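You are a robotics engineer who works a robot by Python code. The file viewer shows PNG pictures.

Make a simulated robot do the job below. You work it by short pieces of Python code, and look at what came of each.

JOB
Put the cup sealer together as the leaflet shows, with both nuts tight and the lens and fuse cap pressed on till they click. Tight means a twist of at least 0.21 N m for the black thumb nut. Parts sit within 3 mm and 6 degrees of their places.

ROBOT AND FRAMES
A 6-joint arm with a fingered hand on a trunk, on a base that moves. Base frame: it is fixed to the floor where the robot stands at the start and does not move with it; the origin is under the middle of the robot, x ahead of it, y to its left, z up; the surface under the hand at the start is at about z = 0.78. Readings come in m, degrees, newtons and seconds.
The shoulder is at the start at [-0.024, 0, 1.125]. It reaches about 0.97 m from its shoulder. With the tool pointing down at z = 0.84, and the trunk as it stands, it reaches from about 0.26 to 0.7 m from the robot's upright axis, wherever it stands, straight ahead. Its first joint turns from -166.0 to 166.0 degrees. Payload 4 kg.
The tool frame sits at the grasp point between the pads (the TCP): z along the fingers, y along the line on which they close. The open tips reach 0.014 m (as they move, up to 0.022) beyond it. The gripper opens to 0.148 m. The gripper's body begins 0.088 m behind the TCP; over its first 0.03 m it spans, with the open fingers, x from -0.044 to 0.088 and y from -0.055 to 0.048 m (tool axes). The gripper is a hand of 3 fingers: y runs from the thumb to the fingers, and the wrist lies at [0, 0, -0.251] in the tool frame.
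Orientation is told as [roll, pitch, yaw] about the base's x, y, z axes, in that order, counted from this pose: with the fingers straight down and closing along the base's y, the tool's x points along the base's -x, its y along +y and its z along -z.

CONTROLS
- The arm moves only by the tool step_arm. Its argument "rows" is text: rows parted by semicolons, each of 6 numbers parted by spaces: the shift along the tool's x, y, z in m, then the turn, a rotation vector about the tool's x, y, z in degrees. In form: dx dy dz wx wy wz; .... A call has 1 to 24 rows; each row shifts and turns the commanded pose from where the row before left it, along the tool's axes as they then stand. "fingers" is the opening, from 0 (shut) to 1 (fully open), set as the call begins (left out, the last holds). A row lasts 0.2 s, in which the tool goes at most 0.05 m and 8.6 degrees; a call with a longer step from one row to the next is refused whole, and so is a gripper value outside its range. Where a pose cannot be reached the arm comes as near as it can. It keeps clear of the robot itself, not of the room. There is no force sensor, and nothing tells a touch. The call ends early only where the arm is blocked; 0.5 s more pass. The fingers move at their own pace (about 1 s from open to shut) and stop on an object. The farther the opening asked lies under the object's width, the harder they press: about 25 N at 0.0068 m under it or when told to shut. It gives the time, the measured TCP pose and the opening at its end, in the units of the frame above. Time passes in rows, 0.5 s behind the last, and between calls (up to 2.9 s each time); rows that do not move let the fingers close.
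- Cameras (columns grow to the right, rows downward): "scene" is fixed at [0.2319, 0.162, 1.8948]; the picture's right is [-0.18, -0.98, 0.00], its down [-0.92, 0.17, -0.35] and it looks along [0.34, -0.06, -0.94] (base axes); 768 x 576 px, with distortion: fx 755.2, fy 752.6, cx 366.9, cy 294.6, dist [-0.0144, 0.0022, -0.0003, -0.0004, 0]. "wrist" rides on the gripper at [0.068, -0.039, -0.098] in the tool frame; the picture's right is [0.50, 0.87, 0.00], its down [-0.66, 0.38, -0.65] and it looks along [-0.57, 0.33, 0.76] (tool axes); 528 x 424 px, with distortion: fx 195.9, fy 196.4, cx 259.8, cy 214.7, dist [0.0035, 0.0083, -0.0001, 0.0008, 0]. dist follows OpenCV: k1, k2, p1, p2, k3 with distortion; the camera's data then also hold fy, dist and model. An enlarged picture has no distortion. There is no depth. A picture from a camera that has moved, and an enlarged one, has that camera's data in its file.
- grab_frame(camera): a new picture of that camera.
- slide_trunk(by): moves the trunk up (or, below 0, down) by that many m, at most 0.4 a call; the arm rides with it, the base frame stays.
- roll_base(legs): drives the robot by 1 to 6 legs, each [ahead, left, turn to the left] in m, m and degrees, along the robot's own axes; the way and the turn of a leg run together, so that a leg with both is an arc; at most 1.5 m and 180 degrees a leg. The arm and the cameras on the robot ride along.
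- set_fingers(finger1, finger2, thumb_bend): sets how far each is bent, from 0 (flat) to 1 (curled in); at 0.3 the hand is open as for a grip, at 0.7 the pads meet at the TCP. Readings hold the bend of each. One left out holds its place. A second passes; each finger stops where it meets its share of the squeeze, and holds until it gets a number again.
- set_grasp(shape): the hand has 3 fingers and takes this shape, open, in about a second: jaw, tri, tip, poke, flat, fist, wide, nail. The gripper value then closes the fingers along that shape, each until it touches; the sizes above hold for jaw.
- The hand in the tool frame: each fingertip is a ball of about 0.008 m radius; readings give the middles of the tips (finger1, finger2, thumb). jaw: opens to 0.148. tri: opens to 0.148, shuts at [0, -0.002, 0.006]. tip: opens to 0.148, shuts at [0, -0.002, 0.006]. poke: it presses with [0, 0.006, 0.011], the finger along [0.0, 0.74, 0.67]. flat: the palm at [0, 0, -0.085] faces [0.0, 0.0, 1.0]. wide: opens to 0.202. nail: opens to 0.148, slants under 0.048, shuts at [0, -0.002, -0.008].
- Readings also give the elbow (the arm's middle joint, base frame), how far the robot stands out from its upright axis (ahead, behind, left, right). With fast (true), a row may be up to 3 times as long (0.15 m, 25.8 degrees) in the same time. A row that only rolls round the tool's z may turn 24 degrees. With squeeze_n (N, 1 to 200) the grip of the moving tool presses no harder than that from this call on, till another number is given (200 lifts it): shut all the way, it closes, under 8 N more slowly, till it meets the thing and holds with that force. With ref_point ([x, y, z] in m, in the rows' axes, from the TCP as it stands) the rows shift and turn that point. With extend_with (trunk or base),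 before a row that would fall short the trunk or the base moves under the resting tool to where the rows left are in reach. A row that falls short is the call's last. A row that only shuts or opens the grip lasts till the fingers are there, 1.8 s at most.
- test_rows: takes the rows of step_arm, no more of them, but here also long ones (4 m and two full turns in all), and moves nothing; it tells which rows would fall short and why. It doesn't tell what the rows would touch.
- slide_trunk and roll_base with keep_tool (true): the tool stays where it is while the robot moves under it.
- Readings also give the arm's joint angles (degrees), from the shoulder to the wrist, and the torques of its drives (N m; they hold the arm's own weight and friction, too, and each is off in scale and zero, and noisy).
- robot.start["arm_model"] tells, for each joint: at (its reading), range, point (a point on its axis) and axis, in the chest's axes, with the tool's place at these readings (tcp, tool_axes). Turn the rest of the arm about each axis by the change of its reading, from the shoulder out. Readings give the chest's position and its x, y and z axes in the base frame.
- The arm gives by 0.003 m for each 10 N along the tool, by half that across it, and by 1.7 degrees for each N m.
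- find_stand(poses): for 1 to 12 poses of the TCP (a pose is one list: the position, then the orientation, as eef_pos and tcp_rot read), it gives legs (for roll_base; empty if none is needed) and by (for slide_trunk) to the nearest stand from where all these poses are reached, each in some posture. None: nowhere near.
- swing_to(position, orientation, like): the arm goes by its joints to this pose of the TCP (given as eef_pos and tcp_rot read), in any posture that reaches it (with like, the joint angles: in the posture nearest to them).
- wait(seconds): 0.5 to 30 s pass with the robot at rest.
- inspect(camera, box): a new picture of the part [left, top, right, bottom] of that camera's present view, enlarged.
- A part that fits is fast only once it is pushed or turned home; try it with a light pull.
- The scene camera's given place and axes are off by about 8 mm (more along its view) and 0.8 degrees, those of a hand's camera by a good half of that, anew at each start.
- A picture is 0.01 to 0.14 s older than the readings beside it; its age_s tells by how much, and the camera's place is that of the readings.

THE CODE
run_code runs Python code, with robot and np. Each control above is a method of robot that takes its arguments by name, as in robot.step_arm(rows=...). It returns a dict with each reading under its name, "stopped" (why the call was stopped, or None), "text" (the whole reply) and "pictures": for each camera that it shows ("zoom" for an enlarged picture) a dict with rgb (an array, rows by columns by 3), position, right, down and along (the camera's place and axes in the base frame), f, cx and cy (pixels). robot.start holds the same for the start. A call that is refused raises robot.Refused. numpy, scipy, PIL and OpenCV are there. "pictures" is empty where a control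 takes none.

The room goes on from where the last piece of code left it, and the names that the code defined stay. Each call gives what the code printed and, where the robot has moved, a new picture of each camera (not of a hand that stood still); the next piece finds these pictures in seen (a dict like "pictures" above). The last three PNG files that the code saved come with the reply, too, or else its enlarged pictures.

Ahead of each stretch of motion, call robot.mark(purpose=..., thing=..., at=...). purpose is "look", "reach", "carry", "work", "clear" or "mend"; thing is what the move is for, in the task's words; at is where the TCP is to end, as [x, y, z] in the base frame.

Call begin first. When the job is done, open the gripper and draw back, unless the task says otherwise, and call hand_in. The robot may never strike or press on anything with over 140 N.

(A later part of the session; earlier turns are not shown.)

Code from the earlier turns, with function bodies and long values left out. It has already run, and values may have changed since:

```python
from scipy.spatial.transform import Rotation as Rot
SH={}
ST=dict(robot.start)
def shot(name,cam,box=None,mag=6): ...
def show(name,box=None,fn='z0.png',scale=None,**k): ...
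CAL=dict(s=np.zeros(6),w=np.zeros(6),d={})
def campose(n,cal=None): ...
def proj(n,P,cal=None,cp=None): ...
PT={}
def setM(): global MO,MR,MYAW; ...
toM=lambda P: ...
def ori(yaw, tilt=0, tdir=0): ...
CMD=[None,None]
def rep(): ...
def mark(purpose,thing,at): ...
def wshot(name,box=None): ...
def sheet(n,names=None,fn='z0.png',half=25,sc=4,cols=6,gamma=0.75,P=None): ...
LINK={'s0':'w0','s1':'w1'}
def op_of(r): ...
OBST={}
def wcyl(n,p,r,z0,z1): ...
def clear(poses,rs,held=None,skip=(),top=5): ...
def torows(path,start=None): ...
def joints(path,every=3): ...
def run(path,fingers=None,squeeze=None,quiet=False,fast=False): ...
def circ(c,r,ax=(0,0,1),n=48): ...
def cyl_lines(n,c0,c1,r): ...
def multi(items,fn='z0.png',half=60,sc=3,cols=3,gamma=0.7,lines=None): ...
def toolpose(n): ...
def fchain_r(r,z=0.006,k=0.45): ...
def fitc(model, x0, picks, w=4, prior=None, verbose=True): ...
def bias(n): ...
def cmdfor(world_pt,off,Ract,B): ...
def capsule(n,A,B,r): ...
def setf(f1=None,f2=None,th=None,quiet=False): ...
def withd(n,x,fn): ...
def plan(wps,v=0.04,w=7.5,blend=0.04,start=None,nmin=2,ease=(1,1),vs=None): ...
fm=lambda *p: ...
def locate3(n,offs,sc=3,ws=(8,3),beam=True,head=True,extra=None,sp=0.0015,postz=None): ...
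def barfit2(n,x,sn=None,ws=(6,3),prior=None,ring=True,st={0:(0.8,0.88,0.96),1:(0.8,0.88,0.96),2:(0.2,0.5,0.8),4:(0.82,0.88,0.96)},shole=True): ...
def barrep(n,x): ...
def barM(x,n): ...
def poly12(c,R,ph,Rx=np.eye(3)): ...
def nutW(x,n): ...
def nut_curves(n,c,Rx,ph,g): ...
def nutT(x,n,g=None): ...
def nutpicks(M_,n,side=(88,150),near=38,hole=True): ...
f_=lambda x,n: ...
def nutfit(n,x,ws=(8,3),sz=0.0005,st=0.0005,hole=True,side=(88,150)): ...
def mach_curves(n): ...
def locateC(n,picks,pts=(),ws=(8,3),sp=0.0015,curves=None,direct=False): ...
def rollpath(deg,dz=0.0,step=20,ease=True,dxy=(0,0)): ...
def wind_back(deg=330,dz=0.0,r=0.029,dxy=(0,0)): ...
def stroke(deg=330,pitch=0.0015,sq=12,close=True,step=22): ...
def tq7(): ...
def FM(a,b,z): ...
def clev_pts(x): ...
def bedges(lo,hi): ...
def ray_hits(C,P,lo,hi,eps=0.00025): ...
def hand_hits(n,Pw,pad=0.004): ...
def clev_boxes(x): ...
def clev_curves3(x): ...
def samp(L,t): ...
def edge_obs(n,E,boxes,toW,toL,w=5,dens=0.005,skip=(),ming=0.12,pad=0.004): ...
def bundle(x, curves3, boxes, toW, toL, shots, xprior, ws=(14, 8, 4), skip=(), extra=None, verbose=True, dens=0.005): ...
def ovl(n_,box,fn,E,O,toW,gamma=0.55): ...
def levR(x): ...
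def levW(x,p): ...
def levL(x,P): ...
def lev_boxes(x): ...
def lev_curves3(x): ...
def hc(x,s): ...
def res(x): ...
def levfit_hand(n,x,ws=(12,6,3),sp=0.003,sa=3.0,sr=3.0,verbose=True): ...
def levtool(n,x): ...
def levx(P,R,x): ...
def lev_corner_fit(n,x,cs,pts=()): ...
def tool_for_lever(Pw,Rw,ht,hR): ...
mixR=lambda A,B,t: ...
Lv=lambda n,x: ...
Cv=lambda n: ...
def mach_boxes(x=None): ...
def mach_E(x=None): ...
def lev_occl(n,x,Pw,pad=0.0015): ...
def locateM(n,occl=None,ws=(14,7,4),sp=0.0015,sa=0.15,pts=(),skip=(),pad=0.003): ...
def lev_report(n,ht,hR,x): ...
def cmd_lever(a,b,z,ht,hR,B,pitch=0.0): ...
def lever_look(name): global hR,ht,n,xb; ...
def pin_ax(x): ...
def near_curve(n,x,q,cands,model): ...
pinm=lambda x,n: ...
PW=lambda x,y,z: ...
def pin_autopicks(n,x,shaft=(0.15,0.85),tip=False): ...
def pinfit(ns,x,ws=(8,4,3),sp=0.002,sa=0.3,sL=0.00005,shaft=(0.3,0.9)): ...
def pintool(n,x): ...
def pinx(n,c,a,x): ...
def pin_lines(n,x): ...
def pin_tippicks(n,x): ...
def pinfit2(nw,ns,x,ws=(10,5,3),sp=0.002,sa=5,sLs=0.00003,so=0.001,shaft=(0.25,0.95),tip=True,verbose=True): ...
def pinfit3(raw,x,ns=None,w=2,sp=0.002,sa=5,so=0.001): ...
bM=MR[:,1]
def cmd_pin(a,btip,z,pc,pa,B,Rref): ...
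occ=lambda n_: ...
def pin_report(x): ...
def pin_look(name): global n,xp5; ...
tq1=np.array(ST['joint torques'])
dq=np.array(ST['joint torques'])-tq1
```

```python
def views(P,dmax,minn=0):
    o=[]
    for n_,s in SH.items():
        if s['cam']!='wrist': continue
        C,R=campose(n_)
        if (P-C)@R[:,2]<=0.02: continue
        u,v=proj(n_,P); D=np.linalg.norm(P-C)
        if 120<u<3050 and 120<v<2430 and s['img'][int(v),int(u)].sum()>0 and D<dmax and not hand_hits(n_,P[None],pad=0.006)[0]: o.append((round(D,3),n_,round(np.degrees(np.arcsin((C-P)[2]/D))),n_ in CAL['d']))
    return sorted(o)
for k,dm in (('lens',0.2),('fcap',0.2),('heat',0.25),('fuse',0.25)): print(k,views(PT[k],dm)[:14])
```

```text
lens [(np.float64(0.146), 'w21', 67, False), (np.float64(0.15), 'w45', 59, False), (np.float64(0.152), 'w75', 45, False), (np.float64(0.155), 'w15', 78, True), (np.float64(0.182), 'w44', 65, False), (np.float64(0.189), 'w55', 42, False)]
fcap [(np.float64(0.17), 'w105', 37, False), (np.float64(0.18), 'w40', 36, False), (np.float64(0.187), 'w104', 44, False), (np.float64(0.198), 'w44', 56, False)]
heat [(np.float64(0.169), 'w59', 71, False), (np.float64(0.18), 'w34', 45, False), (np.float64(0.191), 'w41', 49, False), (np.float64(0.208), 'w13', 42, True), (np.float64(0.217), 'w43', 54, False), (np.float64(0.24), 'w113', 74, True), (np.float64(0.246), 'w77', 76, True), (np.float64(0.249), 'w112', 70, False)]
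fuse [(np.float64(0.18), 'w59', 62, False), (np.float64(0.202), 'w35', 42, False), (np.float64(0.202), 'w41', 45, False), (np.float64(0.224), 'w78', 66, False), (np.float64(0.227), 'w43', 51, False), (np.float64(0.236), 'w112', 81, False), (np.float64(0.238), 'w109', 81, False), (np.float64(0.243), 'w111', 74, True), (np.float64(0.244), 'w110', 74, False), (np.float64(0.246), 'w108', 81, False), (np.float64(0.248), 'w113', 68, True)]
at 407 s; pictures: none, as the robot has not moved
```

```python
multi([(k,np.ravel(proj(k,PT['lens']-[0,0,0.005]))) for k in ['w21','w45','w75']]+[(k,np.ravel(proj(k,PT['fcap']-[0,0,0.005]))) for k in ['w105','w40','w104']],'z0.png',half=125,sc=1.5,cols=3,gamma=0.6)
multi([(k,np.ravel(proj(k,PT['heat']-[0,0,0.003]))) for k in ['w59','w34','w13']]+[(k,np.ravel(proj(k,PT['fuse']-[0,0,0.003]))) for k in ['w59','w35','w41']],'z1.png',half=75,sc=2.5,cols=3,gamma=0.7)
print(PT['lens'],PT['fcap'],toM(PT['heat'])*1e3,toM(PT['fuse'])*1e3,OBST['box'])
for r in (0.007,0.010,0.015,0.022): print(r,(np.array(fchain_r(r))*1e3).round(1).tolist())
for k in ['plateW','headW','bar','nutRm','rfront','ffR']: print(k,OBST[k])
```

```text
[0.5268 0.4124 0.8004] [0.5027 0.4575 0.8006] [ -63.5469 -126.7198   38.242 ] [ -11.7189 -127.0032   38.4146] ('M', array([[-0.091, -0.152,  0.   ],
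       [ 0.015, -0.101,  0.031]]))
0.007 [[41.0, -89.0], [37.7, -41.1], [22.0, -12.1], [7.0, 6.0]]
0.01 [[41.0, -89.0], [40.8, -41.0], [25.3, -11.9], [10.0, 6.0]]
0.015 [[41.0, -89.0], [45.3, -41.2], [30.4, -11.7], [15.0, 6.0]]
0.022 [[41.0, -89.0], [50.8, -42.0], [37.2, -11.9], [22.0, 6.0]]
plateW ('M', array([[-0.0177, -0.0897,  0.05  ],
       [ 0.0177,  0.0897,  0.058 ]]))
headW ('M', array([[-0.018 , -0.09  ,  0.108 ],
       [ 0.018 ,  0.09  ,  0.1243]]))
bar ('M', array([[-0.018 , -0.09  ,  0.1445],
       [ 0.018 ,  0.09  ,  0.1565]]))
nutRm ('C', array([0.4881, 0.0294, 0.8001]), 0.016, np.float64(0.9567768461107395), np.float64(0.9712768461107396))
rfront ('K', array([0.4154, 0.0432, 0.8551]), array([0.4073, 0.1428, 0.8551]), 0.007)
ffR ('M', array([[-0.08 , -0.044,  0.   ],
       [-0.064, -0.039,  0.066]]))
at 407 s; pictures: z0.png, z1.png
```

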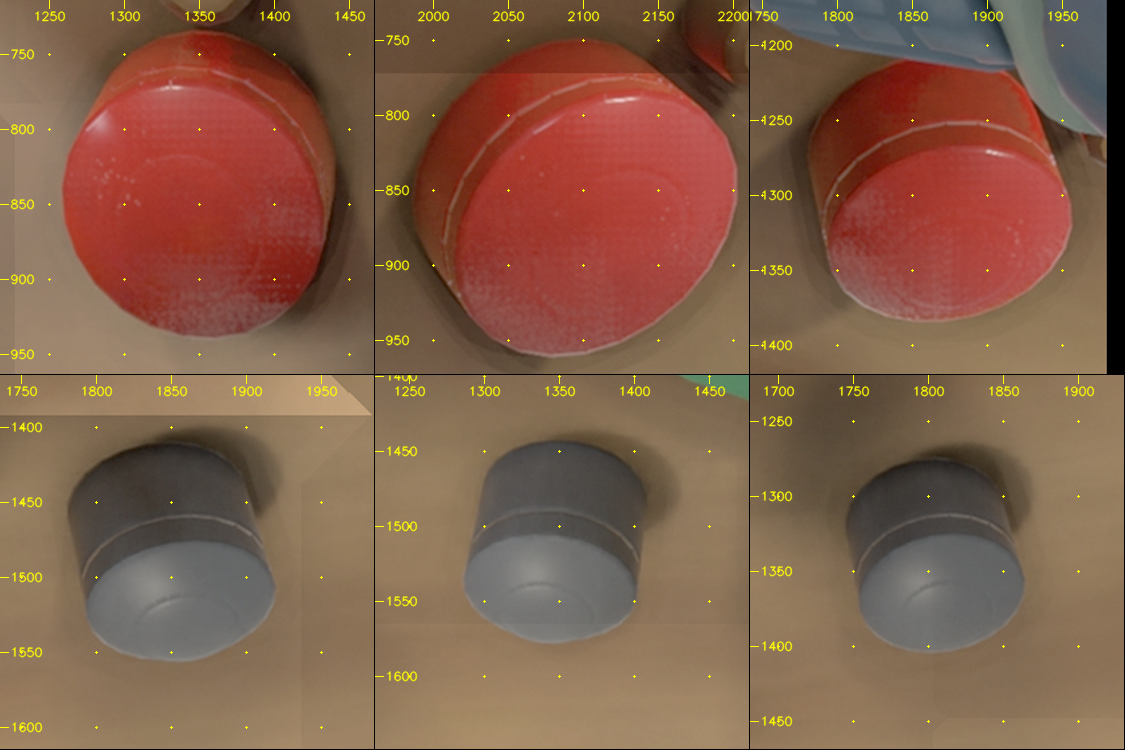

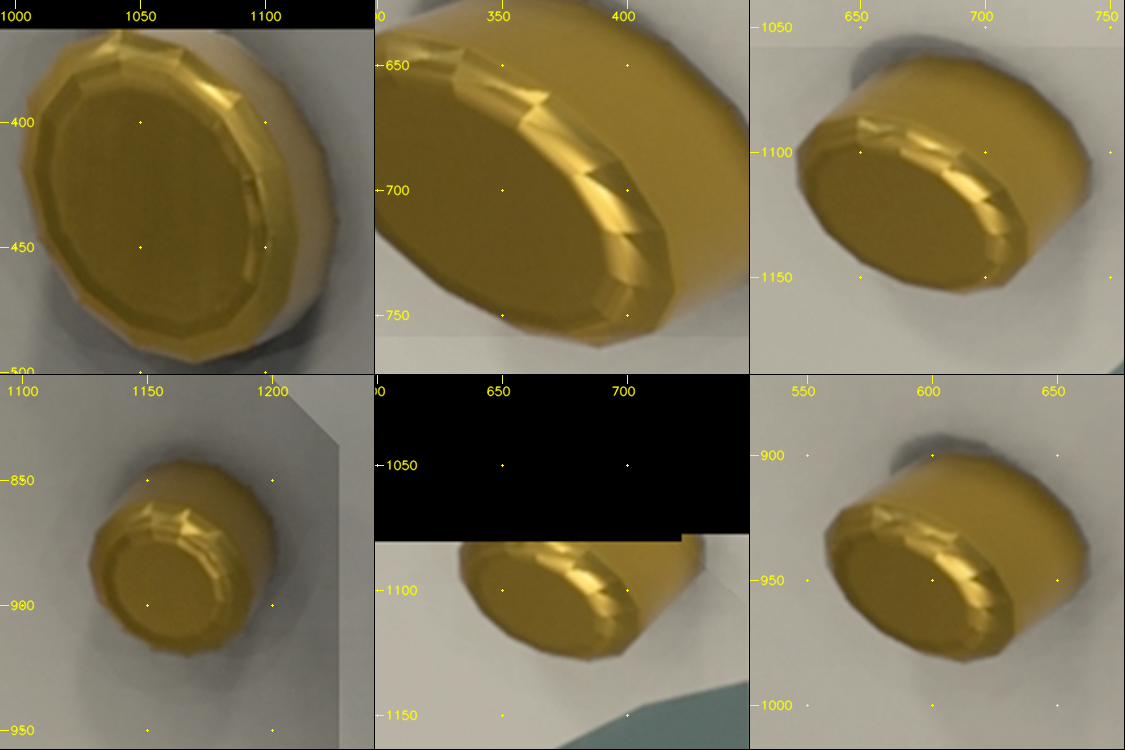

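```python
def vc_lines(n,c,R,H,ax=(0,0,1),bev=0.0):
    ax=np.array(ax,float); return cyl_lines(n,c-ax*H,c-ax*bev,R)
def vc_picks(n,c,R,H,ax=(0,0,1),bev=0.0,near_top=False,pad=0.001,bottom=True,occl=None):
    ax=np.array(ax,float); C=campose(n)[0]; L=vc_lines(n,c,R,H,ax,bev); pk=[]
    for i,cen in ((0,c-ax*H),(1,c-ax*bev)):
        if i==0 and not bottom: continue
        P=circ(cen,R,ax)[:-1:2]; nr=(P-cen)/R; e=C-cen; e=e-ax*(e@ax); f=nr@e/np.linalg.norm(e)-R/np.linalg.norm(e)
        k=(f>0.25) if i==0 else ((f<-0.15)|((f>0.3)&near_top))
        k&=~hand_hits(n,P,pad=pad)
        if occl is not None: k&=~occl(P)
        pk+=[(i,q) for q in proj(n,P[k])]
    e=C-c; e-=ax*(e@ax); e/=np.linalg.norm(e); s=np.cross(ax,e)
    for i,sg in((2,1),(3,-1)):
        if np.linalg.norm(L[i][0]-L[i][1])<15: continue
        for t in (0.3,0.7):
            P=c-ax*H*(1-t)+s*sg*R
            if not hand_hits(n,P[None],pad=pad)[0] and not (occl is not None and occl(P[None])[0]): pk.append((i,L[i][0]*(1-t)+L[i][1]*t))
    return pk
def vc_fit(vs,c,R,H,bev=0.0003,ws=(7,4,3),sH=0.002,sz=0.001,near_top=False):
    # vs: {name:(top centre uv or None, sd px of free offset)}
    names=list(vs); X=np.r_[c,R,H,np.concatenate([(np.array(vs[k][0])-np.ravel(proj(k,c)))*1e-3 if vs[k][0] else [0,0] for k in names])]; X0=X.copy()
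    off=lambda X,k: X[5+2*names.index(k):7+2*names.index(k)]*1e3
    mdl=lambda X,k:[l+off(X,k) for l in vc_lines(k,X[:3],X[3],X[4],bev=bev)]
    for w in ws:
        pk=[(k,i,tuple(q+off(X,k))) for k in names for i,q in vc_picks(k,X[:3],X[3],X[4],bev=bev,near_top=near_top) if 40<q[0]<3120 and 45<q[1]<2500 and SH[k]['img'][int(q[1]),int(q[0])].sum()>0]
        X=fitc(mdl,X,pk,w=w,prior=lambda X:np.r_[(X[2]-c[2])/sz,(X[4]-H)/sH,np.concatenate([off(X,k)/vs[k][1] for k in names])],verbose=False)
    print('c',(X[:3]*1e3).round(2),'R %.2f H %.2f'%(X[3]*1e3,X[4]*1e3),{k:off(X,k).round(1).tolist() for k in names})
    return X,{k:mdl(X,k) for k in names}
Xl,Ll=vc_fit({'w21':((1347,853),10),'w45':((2108,872),10),'w75':((1876,1325),10),'s127':(None,1.5)},PT['lens'],0.0108,0.012)
Xf,Lf=vc_fit({'w105':((1856,1516),8),'w40':((1345,1542),10),'w104':((1808,1364),8),'s117':(None,1.5)},PT['fcap'],0.008,0.012)
```

```text
c [527.56 412.4  801.19] R 9.97 H 12.77 {'w21': [5.7, -5.2], 'w45': [4.4, 0.8], 'w75': [2.0, 0.1], 's127': [0.0, 0.0]}
c [501.86 456.7  800.96] R 8.36 H 12.62 {'w105': [-6.1, 2.4], 'w40': [1.1, -5.0], 'w104': [2.8, 2.5], 's117': [0.0, 0.0]}
at 407 s; pictures: none, as the robot has not moved
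```

```python
Xl,Ll=vc_fit({'w21':((1347,853),10),'w45':((2108,872),10),'w75':((1876,1325),10),'s117':(None,1.5)},Xl[:3],Xl[3],Xl[4])
multi([(k,np.ravel(proj(k,PT['lens']-[0,0,0.005]))) for k in ['w21','w75','s117']]+[(k,np.ravel(proj(k,PT['fcap']-[0,0,0.005]))) for k in ['w105','w104','s117']],'z0.png',half=125,sc=1.5,cols=3,gamma=0.6,lines={**Ll,**Lf,'s117':Ll['s117']+Lf['s117']})
Xh,Lh_=vc_fit({'w59':((1053,425),8),'w13':((667,1124),4),'w113':(None,2),'w111':(None,2),'w106':(None,1.5),'w107':(None,1.5),'s104':(None,1.0)},PT['heat'],0.0065,0.007,bev=0.0012,ws=(9,5,3))
Xs,Ls_=vc_fit({'w59':((1157,893),8),'w41':((590,955),8),'w113':(None,2),'w111':(None,2),'w106':(None,1.5),'w107':(None,1.5),'s104':(None,1.0)},PT['fuse'],0.0047,0.007,bev=0.0012,ws=(9,5,3))
print(toM(Xh[:3])*1e3,toM(Xs[:3])*1e3)
multi([(k,np.ravel(proj(k,PT['heat']-[0,0,0.003]))) for k in ['w13','w106','s104']]+[(k,np.ravel(proj(k,PT['fuse']-[0,0,0.003]))) for k in ['w41','w106','s104']],'z1.png',half=75,sc=2.5,cols=3,gamma=0.7,lines={k:Lh_.get(k,[])+Ls_.get(k,[]) for k in ['w13','w106','s104','w41']})
```

```text
c [527.33 412.63 800.93] R 9.95 H 11.69 {'w21': [5.2, -2.7], 'w45': [3.5, 5.2], 'w75': [-0.4, 1.9], 's117': [0.6, 1.0]}
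c [428.77 -32.23 838.65] R 5.74 H 8.17 {'w59': [-5.4, 10.6], 'w13': [-0.6, 2.7], 'w113': [1.7, 0.9], 'w111': [0.5, 1.6], 'w106': [-6.9, -0.9], 'w107': [-4.2, -0.1], 's104': [1.4, 2.9]}
c [480.79 -28.09 838.75] R 4.24 H 8.21 {'w59': [-6.1, 3.2], 'w41': [0.6, 3.7], 'w113': [0.9, 0.0], 'w111': [0.9, 2.2], 'w106': [-5.8, -0.0], 'w107': [-1.8, -0.3], 's104': [1.1, 2.8]}
[ -64.2031 -126.5249   38.5712] [ -12.0209 -126.6616   38.669 ]
at 407 s; pictures: z0.png, z1.png
```

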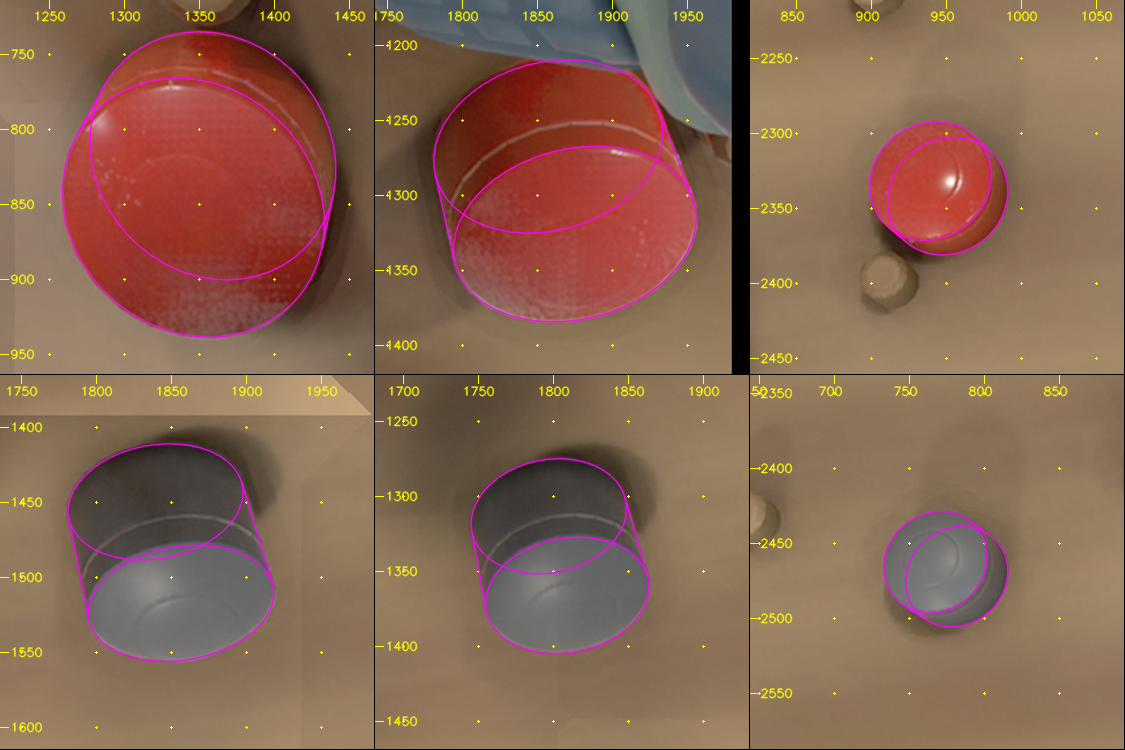

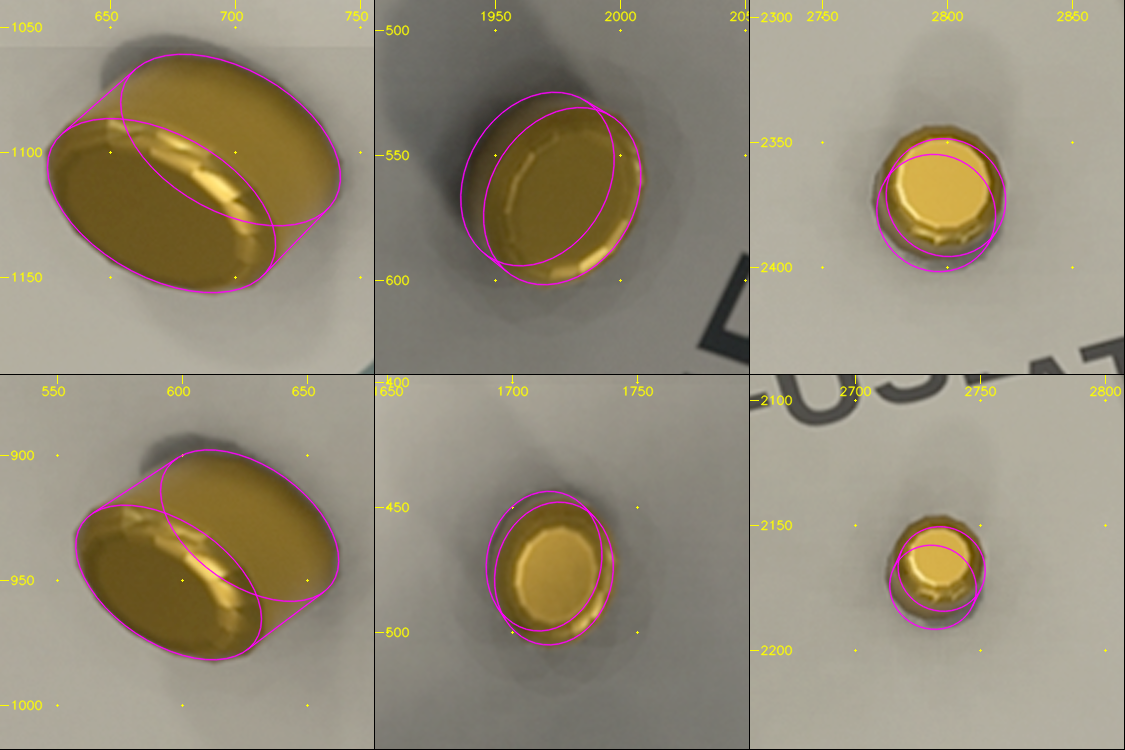

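```python
PT['lens']=np.array([0.5272,0.4125,0.8008]); PT['fcap']=np.array([0.5021,0.4569,0.8008])
HEAT=fm(-63.8,-126.7,38.4); FUSE=fm(-11.9,-126.9,38.4)
capsule('pinH',fm(95,-21,199.8),fm(95,-22,199.8),0.0095)
wcyl('lens',PT['lens'],0.010,0.7888,0.8008); wcyl('fcap',PT['fcap'],0.0085,0.7888,0.8008)
print({k:(OBST[k][1].round(4),OBST[k][2:]) for k in OBST if k.startswith('peg')})
for y_ in (-75,-67,-60,-52): clear([(PT['lens']+[0,0,0.0027],ori(y_))],0.024,skip=('lens',),top=4)
ph=HEAT+[0,0,0.004+0.0027]
for y_ in (-60,-50,-40,-30): clear([(ph,ori(y_))],0.023,skip=('box',),top=4)
joints([(ph,ori(-45))])
Rg=ori(-62)
prel=PT['lens']+[0.001,0.001,0.027]
up1=CMD[0]-bM*0.012+[0,0,0.030]
Pa=plan([(CMD[0]-bM*0.006+[0,0,0.004],CMD[1],0.004),(up1,CMD[1])],vs=[0.005,0.013],ease=(1,0))
Pb=plan([(up1+[-0.004,0.006,0.03],mixR(CMD[1],Rg,0.1),0.025),(np.array([0.545,0.27,1.05]),mixR(CMD[1],Rg,0.6),0.10),(prel+[0,-0.005,0.06],Rg,0.05),(prel,Rg)],vs=[0.025,0.04,0.04,0.025],start=Pa[-1])
joints(Pa+Pb); clear(Pa[1:],[0.0195,0.0195,0.005]); clear(Pb,0.024)
r=robot.test_rows(rows='; '.join(torows([Pa[-1],Pb[4],Pb[-1],(ph+[0,0,0.2],ori(-45)),(ph,ori(-45))])[0])); print(r['text'][:300])
```

```text
{'peg2': (array([0.5112, 0.3567, 0.7947]), (0.0043, np.float64(0.7888193286039361), np.float64(0.7947459015231259))), 'peg1': (array([0.5086, 0.291 , 0.7939]), (0.0043, np.float64(0.7888193286039361), np.float64(0.793871053812551))), 'peg3': (array([0.5141, 0.4227, 0.7942]), (0.0043, np.float64(0.7888193286039361), np.float64(0.7941895492767459))), 'peg4': (array([0.5168, 0.4889, 0.7944]), (0.0043, np.float64(0.7888193286039361), np.float64(0.7944417577002332))), 'peg6': (array([0.561 , 0.3544, 0.795 ]), (0.0043, np.float64(0.7888193286039361), np.float64(0.7950040646520363))), 'peg7': (array([0.5639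, 0.4206, 0.7946]), (0.0043, np.float64(0.7888193286039361), np.float64(0.7945739214338302))), 'peg5': (array([0.5589, 0.2888, 0.797 ]), (0.0043, np.float64(0.7888193286039361), 0.797))}
clear: [('table', np.float64(4.1), 'f12', 0), ('peg3', np.float64(7.4), 'th2', 0), ('fcap', np.float64(18.6), 'f12', 0), ('peg7', np.float64(19.7), 'f22', 0)]
clear: [('table', np.float64(4.1), 'f12', 0), ('peg3', np.float64(9.0), 'f12', 0), ('fcap', np.float64(14.5), 'f12', 0), ('peg7', np.float64(16.0), 'f22', 0)]
clear: [('table', np.float64(4.1), 'f12', 0), ('peg3', np.float64(7.1), 'f12', 0), ('fcap', np.float64(11.0), 'f12', 0), ('peg7', np.float64(12.8), 'f22', 0)]
clear: [('table', np.float64(4.1), 'f12', 0), ('peg3', np.float64(4.8), 'f12', 0), ('fcap', np.float64(7.5), 'f12', 0), ('peg7', np.float64(9.2), 'f22', 0)]
clear: [('bar', np.float64(8.7), 'body', 0), ('headW', np.float64(15.3), 'body', 0), ('nutRm', np.float64(19.4), 'body', 0), ('rfront', np.float64(21.3), 'f11', 0)]
clear: [('bar', np.float64(8.9), 'body', 0), ('headW', np.float64(15.4), 'body', 0), ('rfront', np.float64(19.8), 'f11', 0), ('nutRm', np.float64(19.8), 'body', 0)]
clear: [('bar', np.float64(9.4), 'body', 0), ('headW', np.float64(15.8), 'body', 0), ('nutRm', np.float64(19.5), 'body', 0), ('rfront', np.float64(21.1), 'f11', 0)]
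clear: [('bar', np.float64(8.7), 'body', 0), ('headW', np.float64(15.3), 'body', 0), ('nutRm', np.float64(19.4), 'body', 0), ('spcRm', np.float64(22.4), 'body', 0)]
1 rows; q end [  5.  26. 130.   2.  16. -52.] min [  5.  26. 130.   2.  16. -52.] max [  5.  26. 130.   2.  16. -52.] maxstep  err 0.0
19 rows; q end [-41.  54.  71.  -7.  49.  17.] min [-41.  18.  71.  -7.  49. -99.] max [-2. 54. 95. 14. 60. 17.] maxstep [ 5.  5.  4.  2.  2. 13.] err 0.0
clear: [('clevis', np.float64(0.3), 'f22', 0), ('pinH', np.float64(0.3), 'f12', 0), ('beam', np.float64(9.3), 'th2', 0), ('levS', np.float64(11.3), 'f12', 0), ('legR', np.float64(23.7), 'th2', 0)]
clear: [('lens', np.float64(16.5), 'th2', 14), ('peg3', np.float64(24.3), 'f12', 14), ('fcap', np.float64(24.4), 'f12', 14), ('clevis', np.float64(25.8), 'f22', 0), ('peg7', np.float64(26.2), 'f22', 14)]
every row is in reach
fingertips at the last pose, as now bent (base frame): [[0.423, -0.014, 0.837], [0.446, -0.039, 0.837], [0.425, -0.037, 0.84]]
at 407 s; pictures: scene, wrist
```

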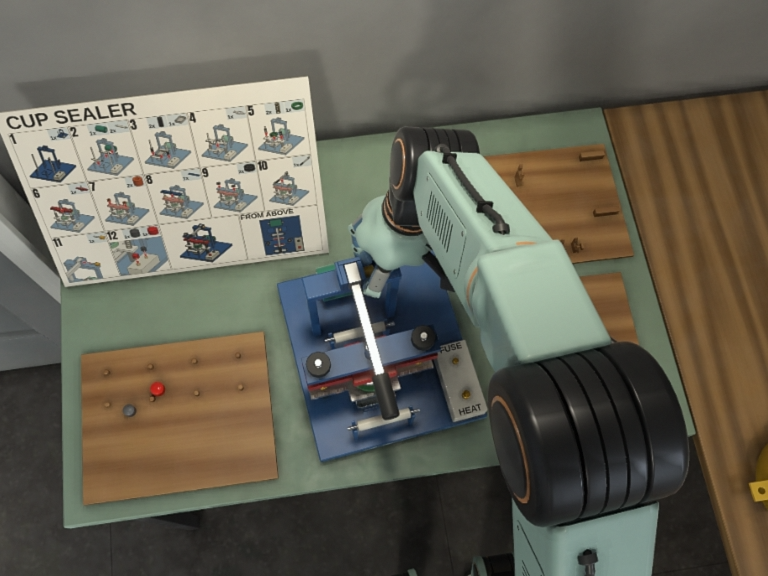

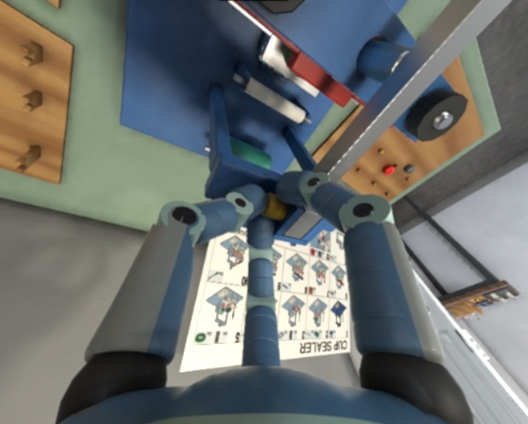

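```python
Rg=ori(-67)
Pb=plan([(up1+[-0.004,0.006,0.03],mixR(CMD[1],Rg,0.1),0.025),(np.array([0.545,0.27,1.05]),mixR(CMD[1],Rg,0.6),0.10),(prel+[0,-0.005,0.06],Rg,0.05),(prel,Rg)],vs=[0.025,0.04,0.04,0.025],start=Pa[-1])
clear(Pb,0.024)
run(Pa,quiet=True)
mark('reach','lens',PT['lens']+[0,0,0.0027])
run(Pb,fingers=op_of(0.024))
n='w136'; wshot(n); shot('s136','scene',[60,180,520,500]); LINK['s136']=n
show('s136',[1950,1450,2450,1850],'z0.png',gamma=0.7)
show(n,[1250,850,1900,1400],'z1.png',gamma=0.6,lines=vc_lines(n,PT['lens'],0.010,0.012))
```

```text
clear: [('lens', np.float64(16.5), 'th2', 14), ('peg3', np.float64(23.9), 'th2', 14), ('fcap', np.float64(25.8), 'f12', 14), ('clevis', np.float64(25.9), 'f22', 0), ('peg7', np.float64(27.5), 'f22', 14)]
t=411.9 p=[0.528  0.4137 0.8272] rot=[0.0, 0.1, -67.0] gap=0.032 bend=[0.61, 0.61, 0.61] stop=None
   err mm=[-0.2  0.2 -0.6] deg=[0.09 0.04 0.  ]
   q=[-41.0, 54.5, 0.0, 71.5, -6.5, 48.4, 22.1] tq=[-0.99, -23.89, -0.48, -6.18, -0.02, -0.11, -0.24]
   tips=[[0.0209, 0.0119, 0.0054], [-0.0207, 0.0121, 0.0057], [-0.0001, -0.024, 0.0063]] chest=[0.0277, -0.001, 1.1302]
w136 mount as told [ 0.0683 -0.04   -0.0974] [ 0.02  0.09 -0.07]
at 412 s; pictures: scene, wrist, z0.png, z1.png
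```

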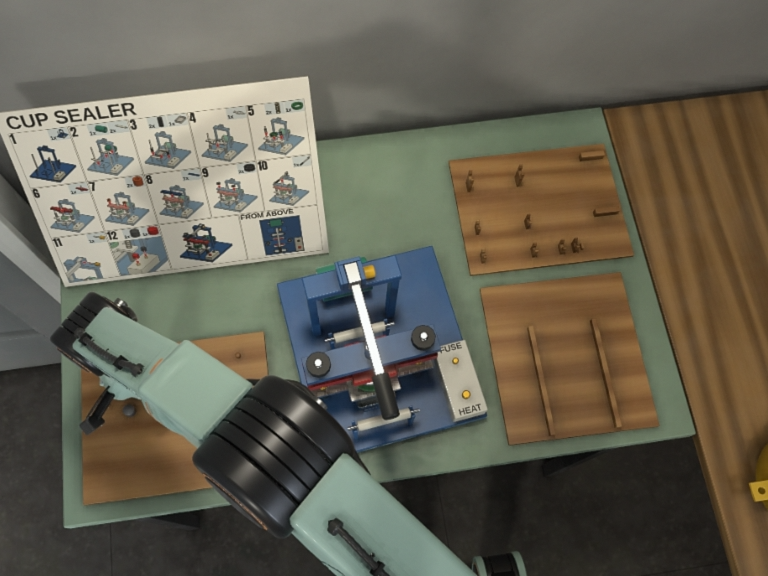

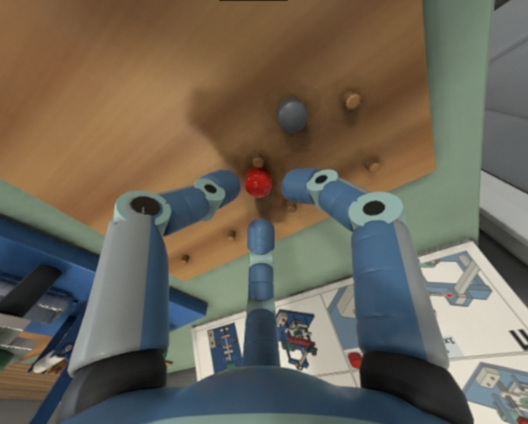

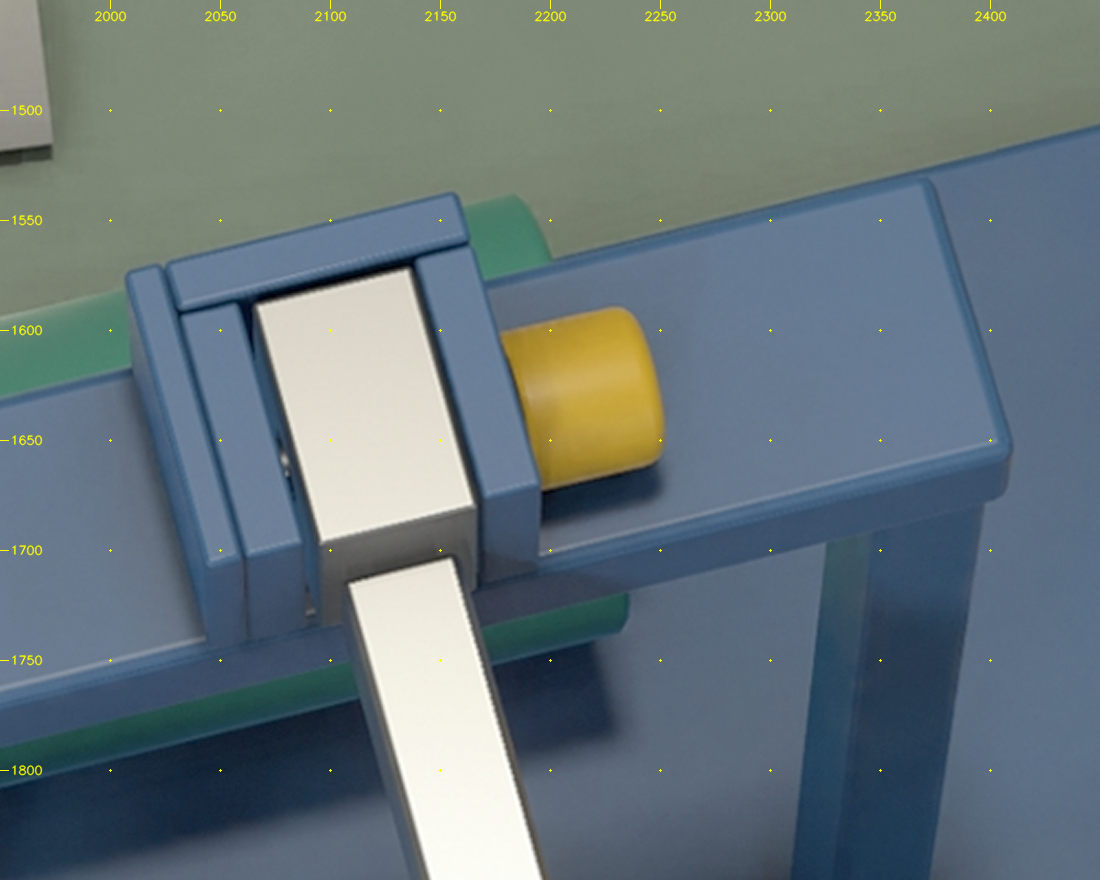

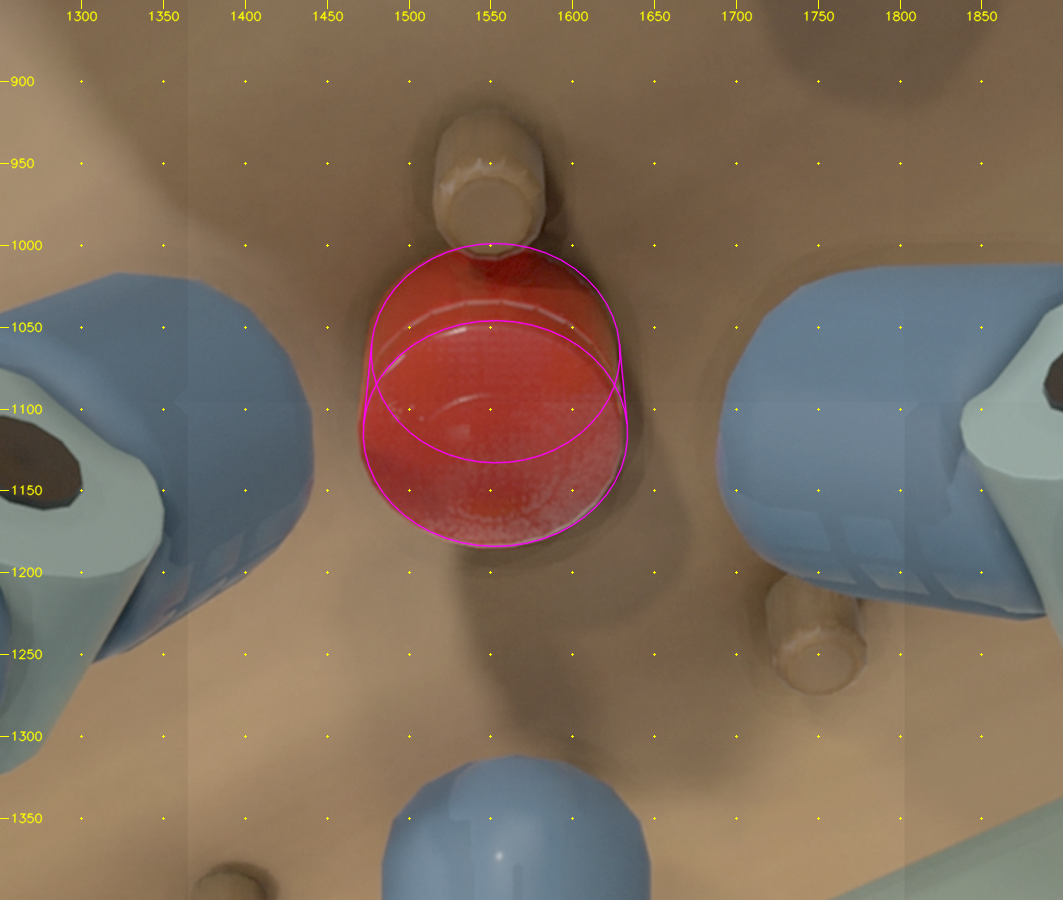

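```python
def locate_caps(n,cyls,pts=(),ws=(8,4,3),sp=0.0012,sa=0.12):
    d=np.array(CAL['d'].get(n,np.zeros(6)),float)
    def mdl(d,n_):
        def f():
            o=[]
            for c,R,H,bev in cyls: o+=vc_lines(n_,c,R,H,bev=bev)
            return o+[np.atleast_2d(proj(n_,p)) for p,_ in pts]
        return withd(n_,d,f)
    for w in ws:
        CAL['d'][n]=d
        pk=[(n,4*j+i,tuple(q)) for j,(c,R,H,bev) in enumerate(cyls) for i,q in vc_picks(n,c,R,H,bev=bev)]+[(n,4*len(cyls)+j,np.array(q,float)) for j,(_,q) in enumerate(pts)]
        d=fitc(mdl,d,pk,w=w,prior=lambda d:np.r_[d[:3]/sp,d[3:]/np.radians(sa)],verbose=w==ws[-1])
    CAL['d'][n]=d; B_=bias(n); print('bias',(B_[0]*1e3).round(2),np.degrees(Rot.from_matrix(B_[1]).as_rotvec()).round(2))
sheet(n,['b3fl','b3fr','b3nl','b3nr','peg2','peg4','peg6','peg1'],'z2.png',half=50,sc=3,cols=4)
locate_caps(n,[(PT['lens'],0.010,0.012,0.0003),(PT['fcap'],0.0085,0.012,0.0003)])
show(n,[1400,500,2200,1250],'z1.png',gamma=0.6,lines=vc_lines(n,PT['lens'],0.010,0.012)+vc_lines(n,PT['fcap'],0.0085,0.012))
tp,tR=toolpose(n); print('lens top in tool',(tR.T@(PT['lens']-tp)*1e3).round(2))
```

```text
fit [ 0.35  0.14 -0.8  -0.13 -1.46 -4.44] sd [0.1  0.06 0.14 1.88 2.47 1.13] 
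  res [ 0.5 -1.3 -0.7 -1.5 -2.4  1.5  1.3  1.3  0.6 -0.  -0.4 -0.7 -1.  -1.7 -2.2  0.5  0.5  0.2  0.2  0.2 -0.1 -0.1  0.6 -1.2 -0.2 -0.4 -2.2  0.5  0.5  0.8  0.8
  0.5  0.3 -0.5  0.   0.   0.3  0.3  0.3  0.2  0.2  0.5  0.2  0.2  0.2 -0.   0.5  0.5 -0.  -0.2  0.3  0.1 -0.7 -0.1 -0.7 -2.1]
bias [ 0.16  0.34 -1.4 ] [ 0.08 -0.04 -0.25]
lens top in tool [-0.81 -1.61 25.6 ]
at 412 s; pictures: z2.png, z1.png
```

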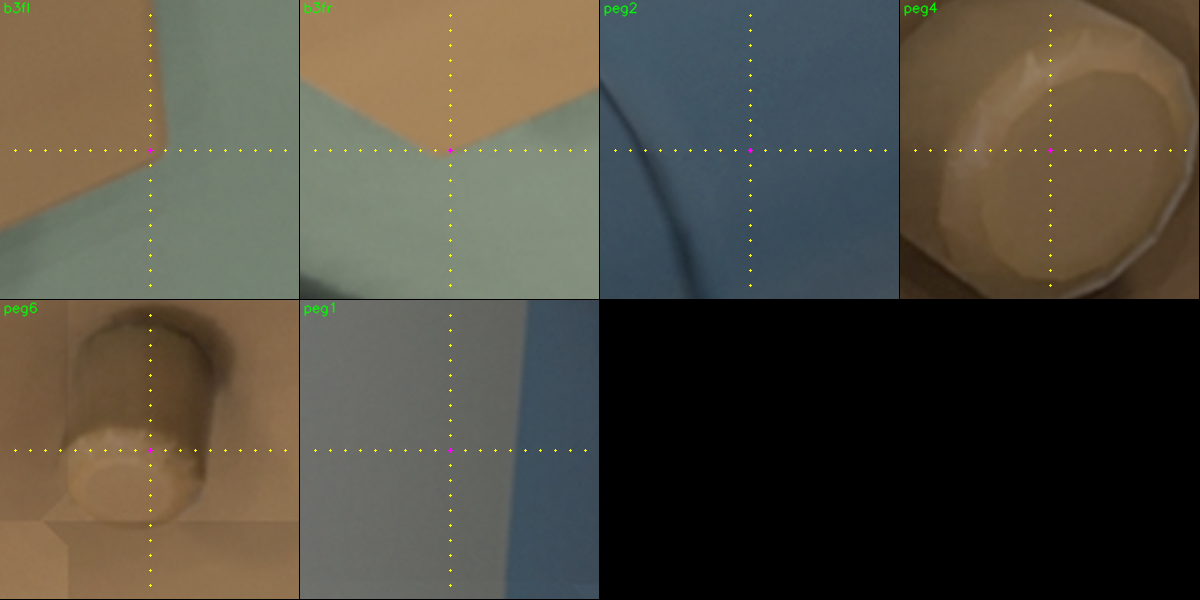

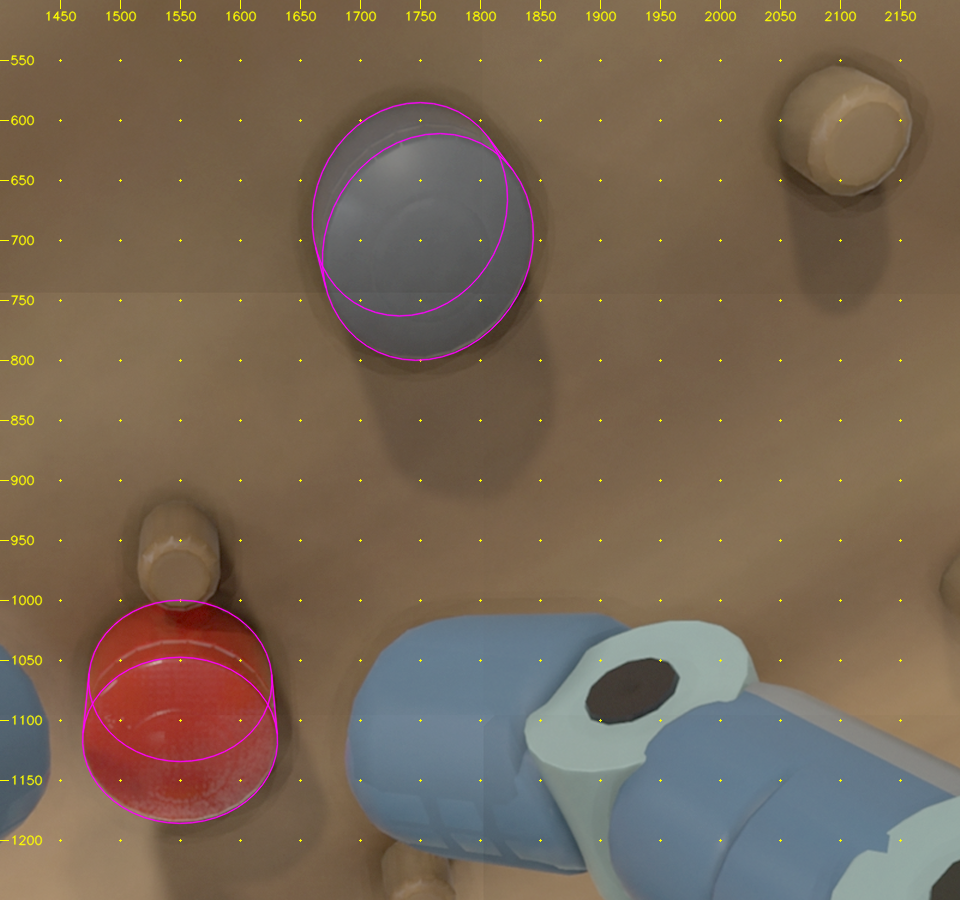

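```python
print(OBST['lens'],OBST['fcap'],OBST['peg3'],OBST['box'])
rep()
robot.grab_frame(camera='scene')
show('w136',None,'z0.png')
```

```text
('C', array([0.5272, 0.4125, 0.8008]), 0.01, 0.7888, 0.8008) ('C', array([0.5021, 0.4569, 0.8008]), 0.0085, 0.7888, 0.8008) ('C', array([0.5141, 0.4227, 0.7942]), 0.0043, np.float64(0.7888193286039361), np.float64(0.7941895492767459)) ('M', array([[-0.091, -0.152,  0.   ],
       [ 0.015, -0.101,  0.031]]))
t=411.9 p=[0.528  0.4137 0.8272] rot=[0.0, 0.1, -67.0] gap=0.032 bend=[0.61, 0.61, 0.61] stop=None
   err mm=[-0.2  0.2 -0.6] deg=[0.09 0.04 0.  ]
   q=[-41.0, 54.5, 0.0, 71.5, -6.5, 48.4, 22.1] tq=[-0.99, -23.89, -0.48, -6.18, -0.02, -0.11, -0.24]
   tips=[[0.0209, 0.0119, 0.0054], [-0.0207, 0.0121, 0.0057], [-0.0001, -0.024, 0.0063]] chest=[0.0277, -0.001, 1.1302]
at 412 s; pictures: z0.png
```

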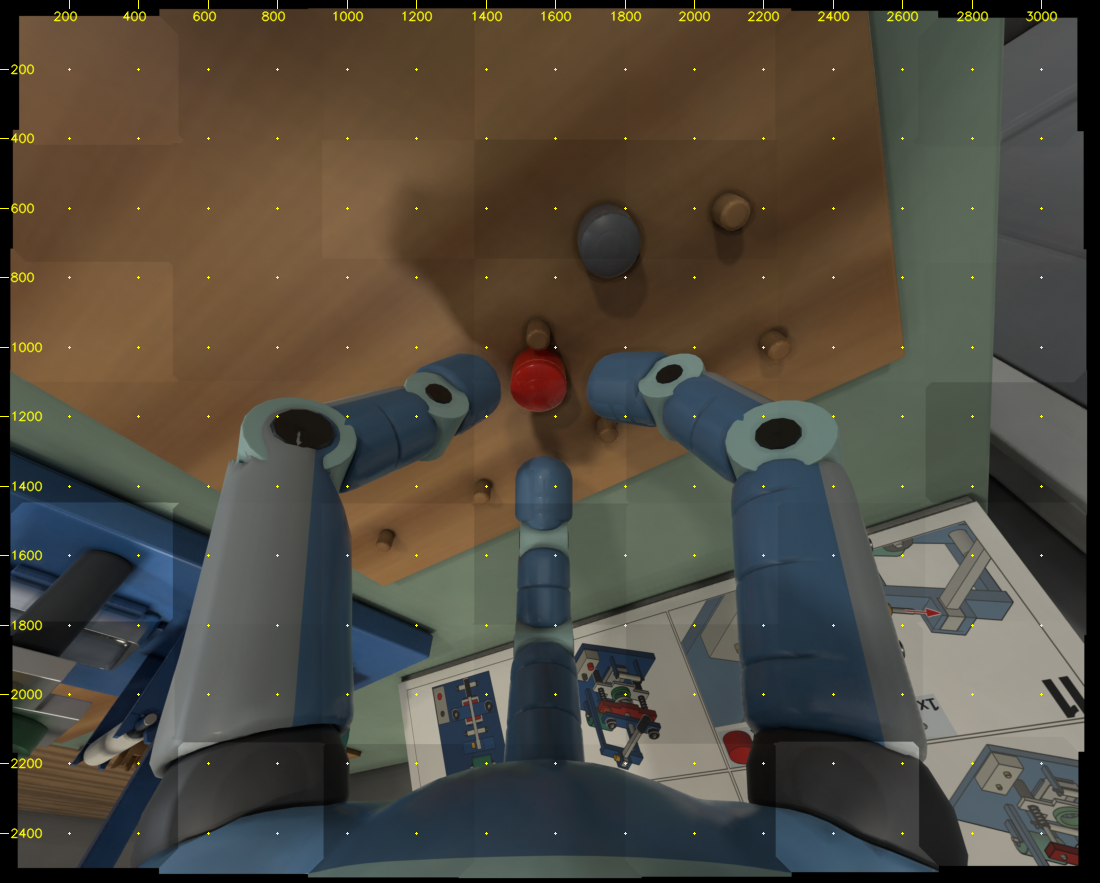

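```python
show('w136',[1380,880,1740,1240],'z0.png',gamma=0.7,lines=vc_lines('w136',PT['lens'],0.010,0.012))
show('w136',[1580,520,1940,880],'z1.png',gamma=0.7,lines=vc_lines('w136',PT['fcap'],0.0085,0.012))
print(fchain_r(0.0163), fchain_r(0.0148))
```

```text
[[ 0.041  -0.089 ]
 [ 0.0464 -0.0413]
 [ 0.0317 -0.0117]
 [ 0.0163  0.006 ]] [[ 0.041  -0.089 ]
 [ 0.0451 -0.0412]
 [ 0.0302 -0.0117]
 [ 0.0148  0.006 ]]
at 412 s; pictures: z0.png, z1.png
```

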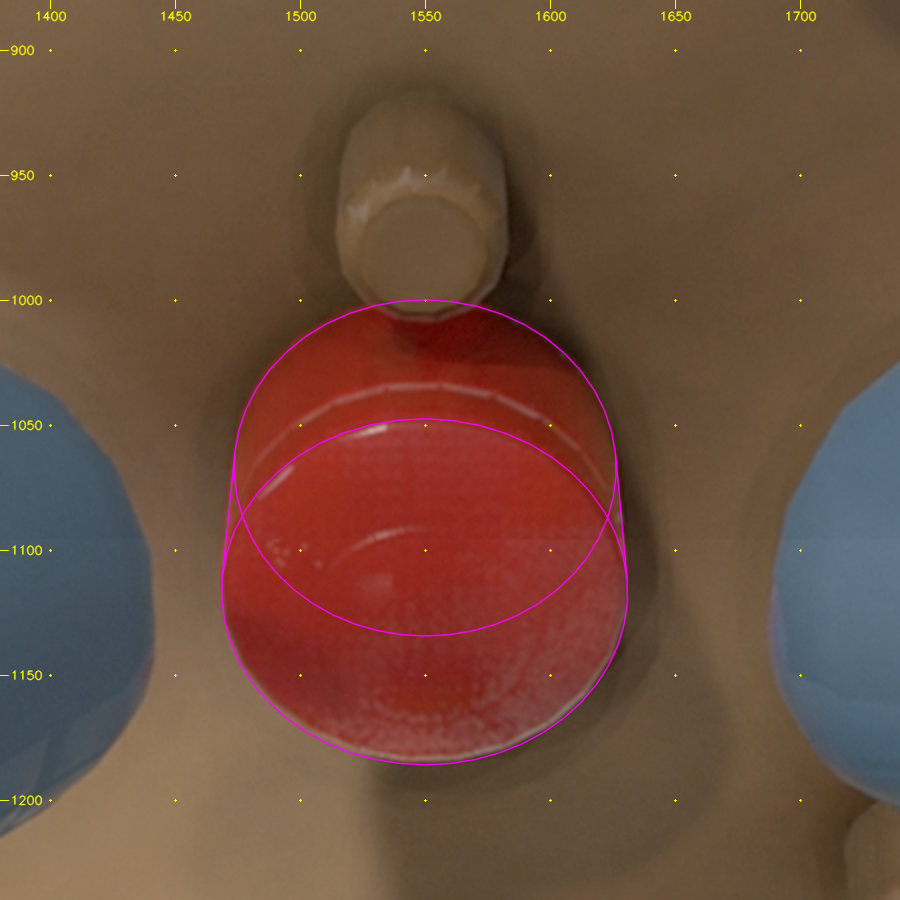

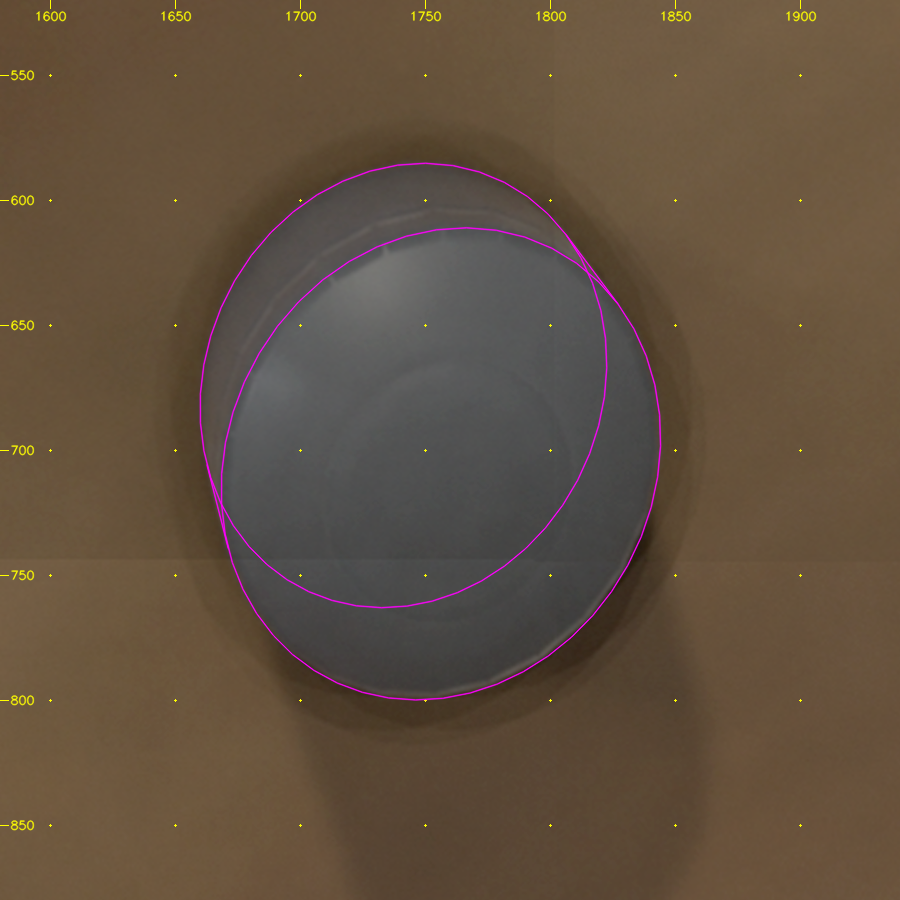

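```python
B=bias('w136'); tp,tR=toolpose('w136')
pg,Rg2=cmdfor(PT['lens'],np.array([0,0,0.0027]),tR,B)
print(pg,CMD[0]); clear([(pg+B[0],tR)],0.024,skip=('lens',))
mark('reach','red lens',pg)
run(plan([(pg,CMD[1])],v=0.010))
wshot('w137',[150,40,400,300])
CAL['d']['w137']=np.zeros(6)
tp,tR=toolpose('w137')
# start from the previous bias
CAL['d']['w137']=np.r_[CMD[0]+B[0]-SH['w137']['tp'],Rot.from_matrix(B[1]@CMD[1]@SH['w137']['tR'].T).as_rotvec()]
show('w137',[1100,400,2300,1600],'z0.png',gamma=0.7,lines=vc_lines('w137',PT['lens'],0.010,0.012)+vc_lines('w137',PT['fcap'],0.0085,0.012))
```

```text
[0.527  0.4122 0.8049] [0.5282 0.4135 0.8278]
clear: [('table', np.float64(4.1), 'th2', 0), ('peg3', np.float64(9.1), 'f12', 0), ('fcap', np.float64(14.6), 'f12', 0), ('peg7', np.float64(16.2), 'f22', 0), ('peg6', np.float64(27.0), 'f21', 0)]
t=413.0 p=[0.5292 0.411  0.8041] rot=[0.0, 0.1, -67.0] gap=0.032 bend=[0.61, 0.61, 0.61] stop=None
   err mm=[ 2.2 -1.2 -0.8] deg=[0.09 0.04 0.  ]
   q=[-40.7, 56.5, 0.0, 71.5, -6.7, 46.4, 22.1] tq=[-1.48, -25.05, -0.48, -5.64, -0.1, -0.14, -0.25]
   tips=[[0.0209, 0.0119, 0.0054], [-0.0207, 0.0121, 0.0057], [-0.0001, -0.024, 0.0063]] chest=[0.0277, -0.0009, 1.1302]
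w137 mount as told [ 0.0704 -0.0417 -0.0964] [-0.11  0.06 -0.11]
at 413 s; pictures: scene, wrist, z0.png
```

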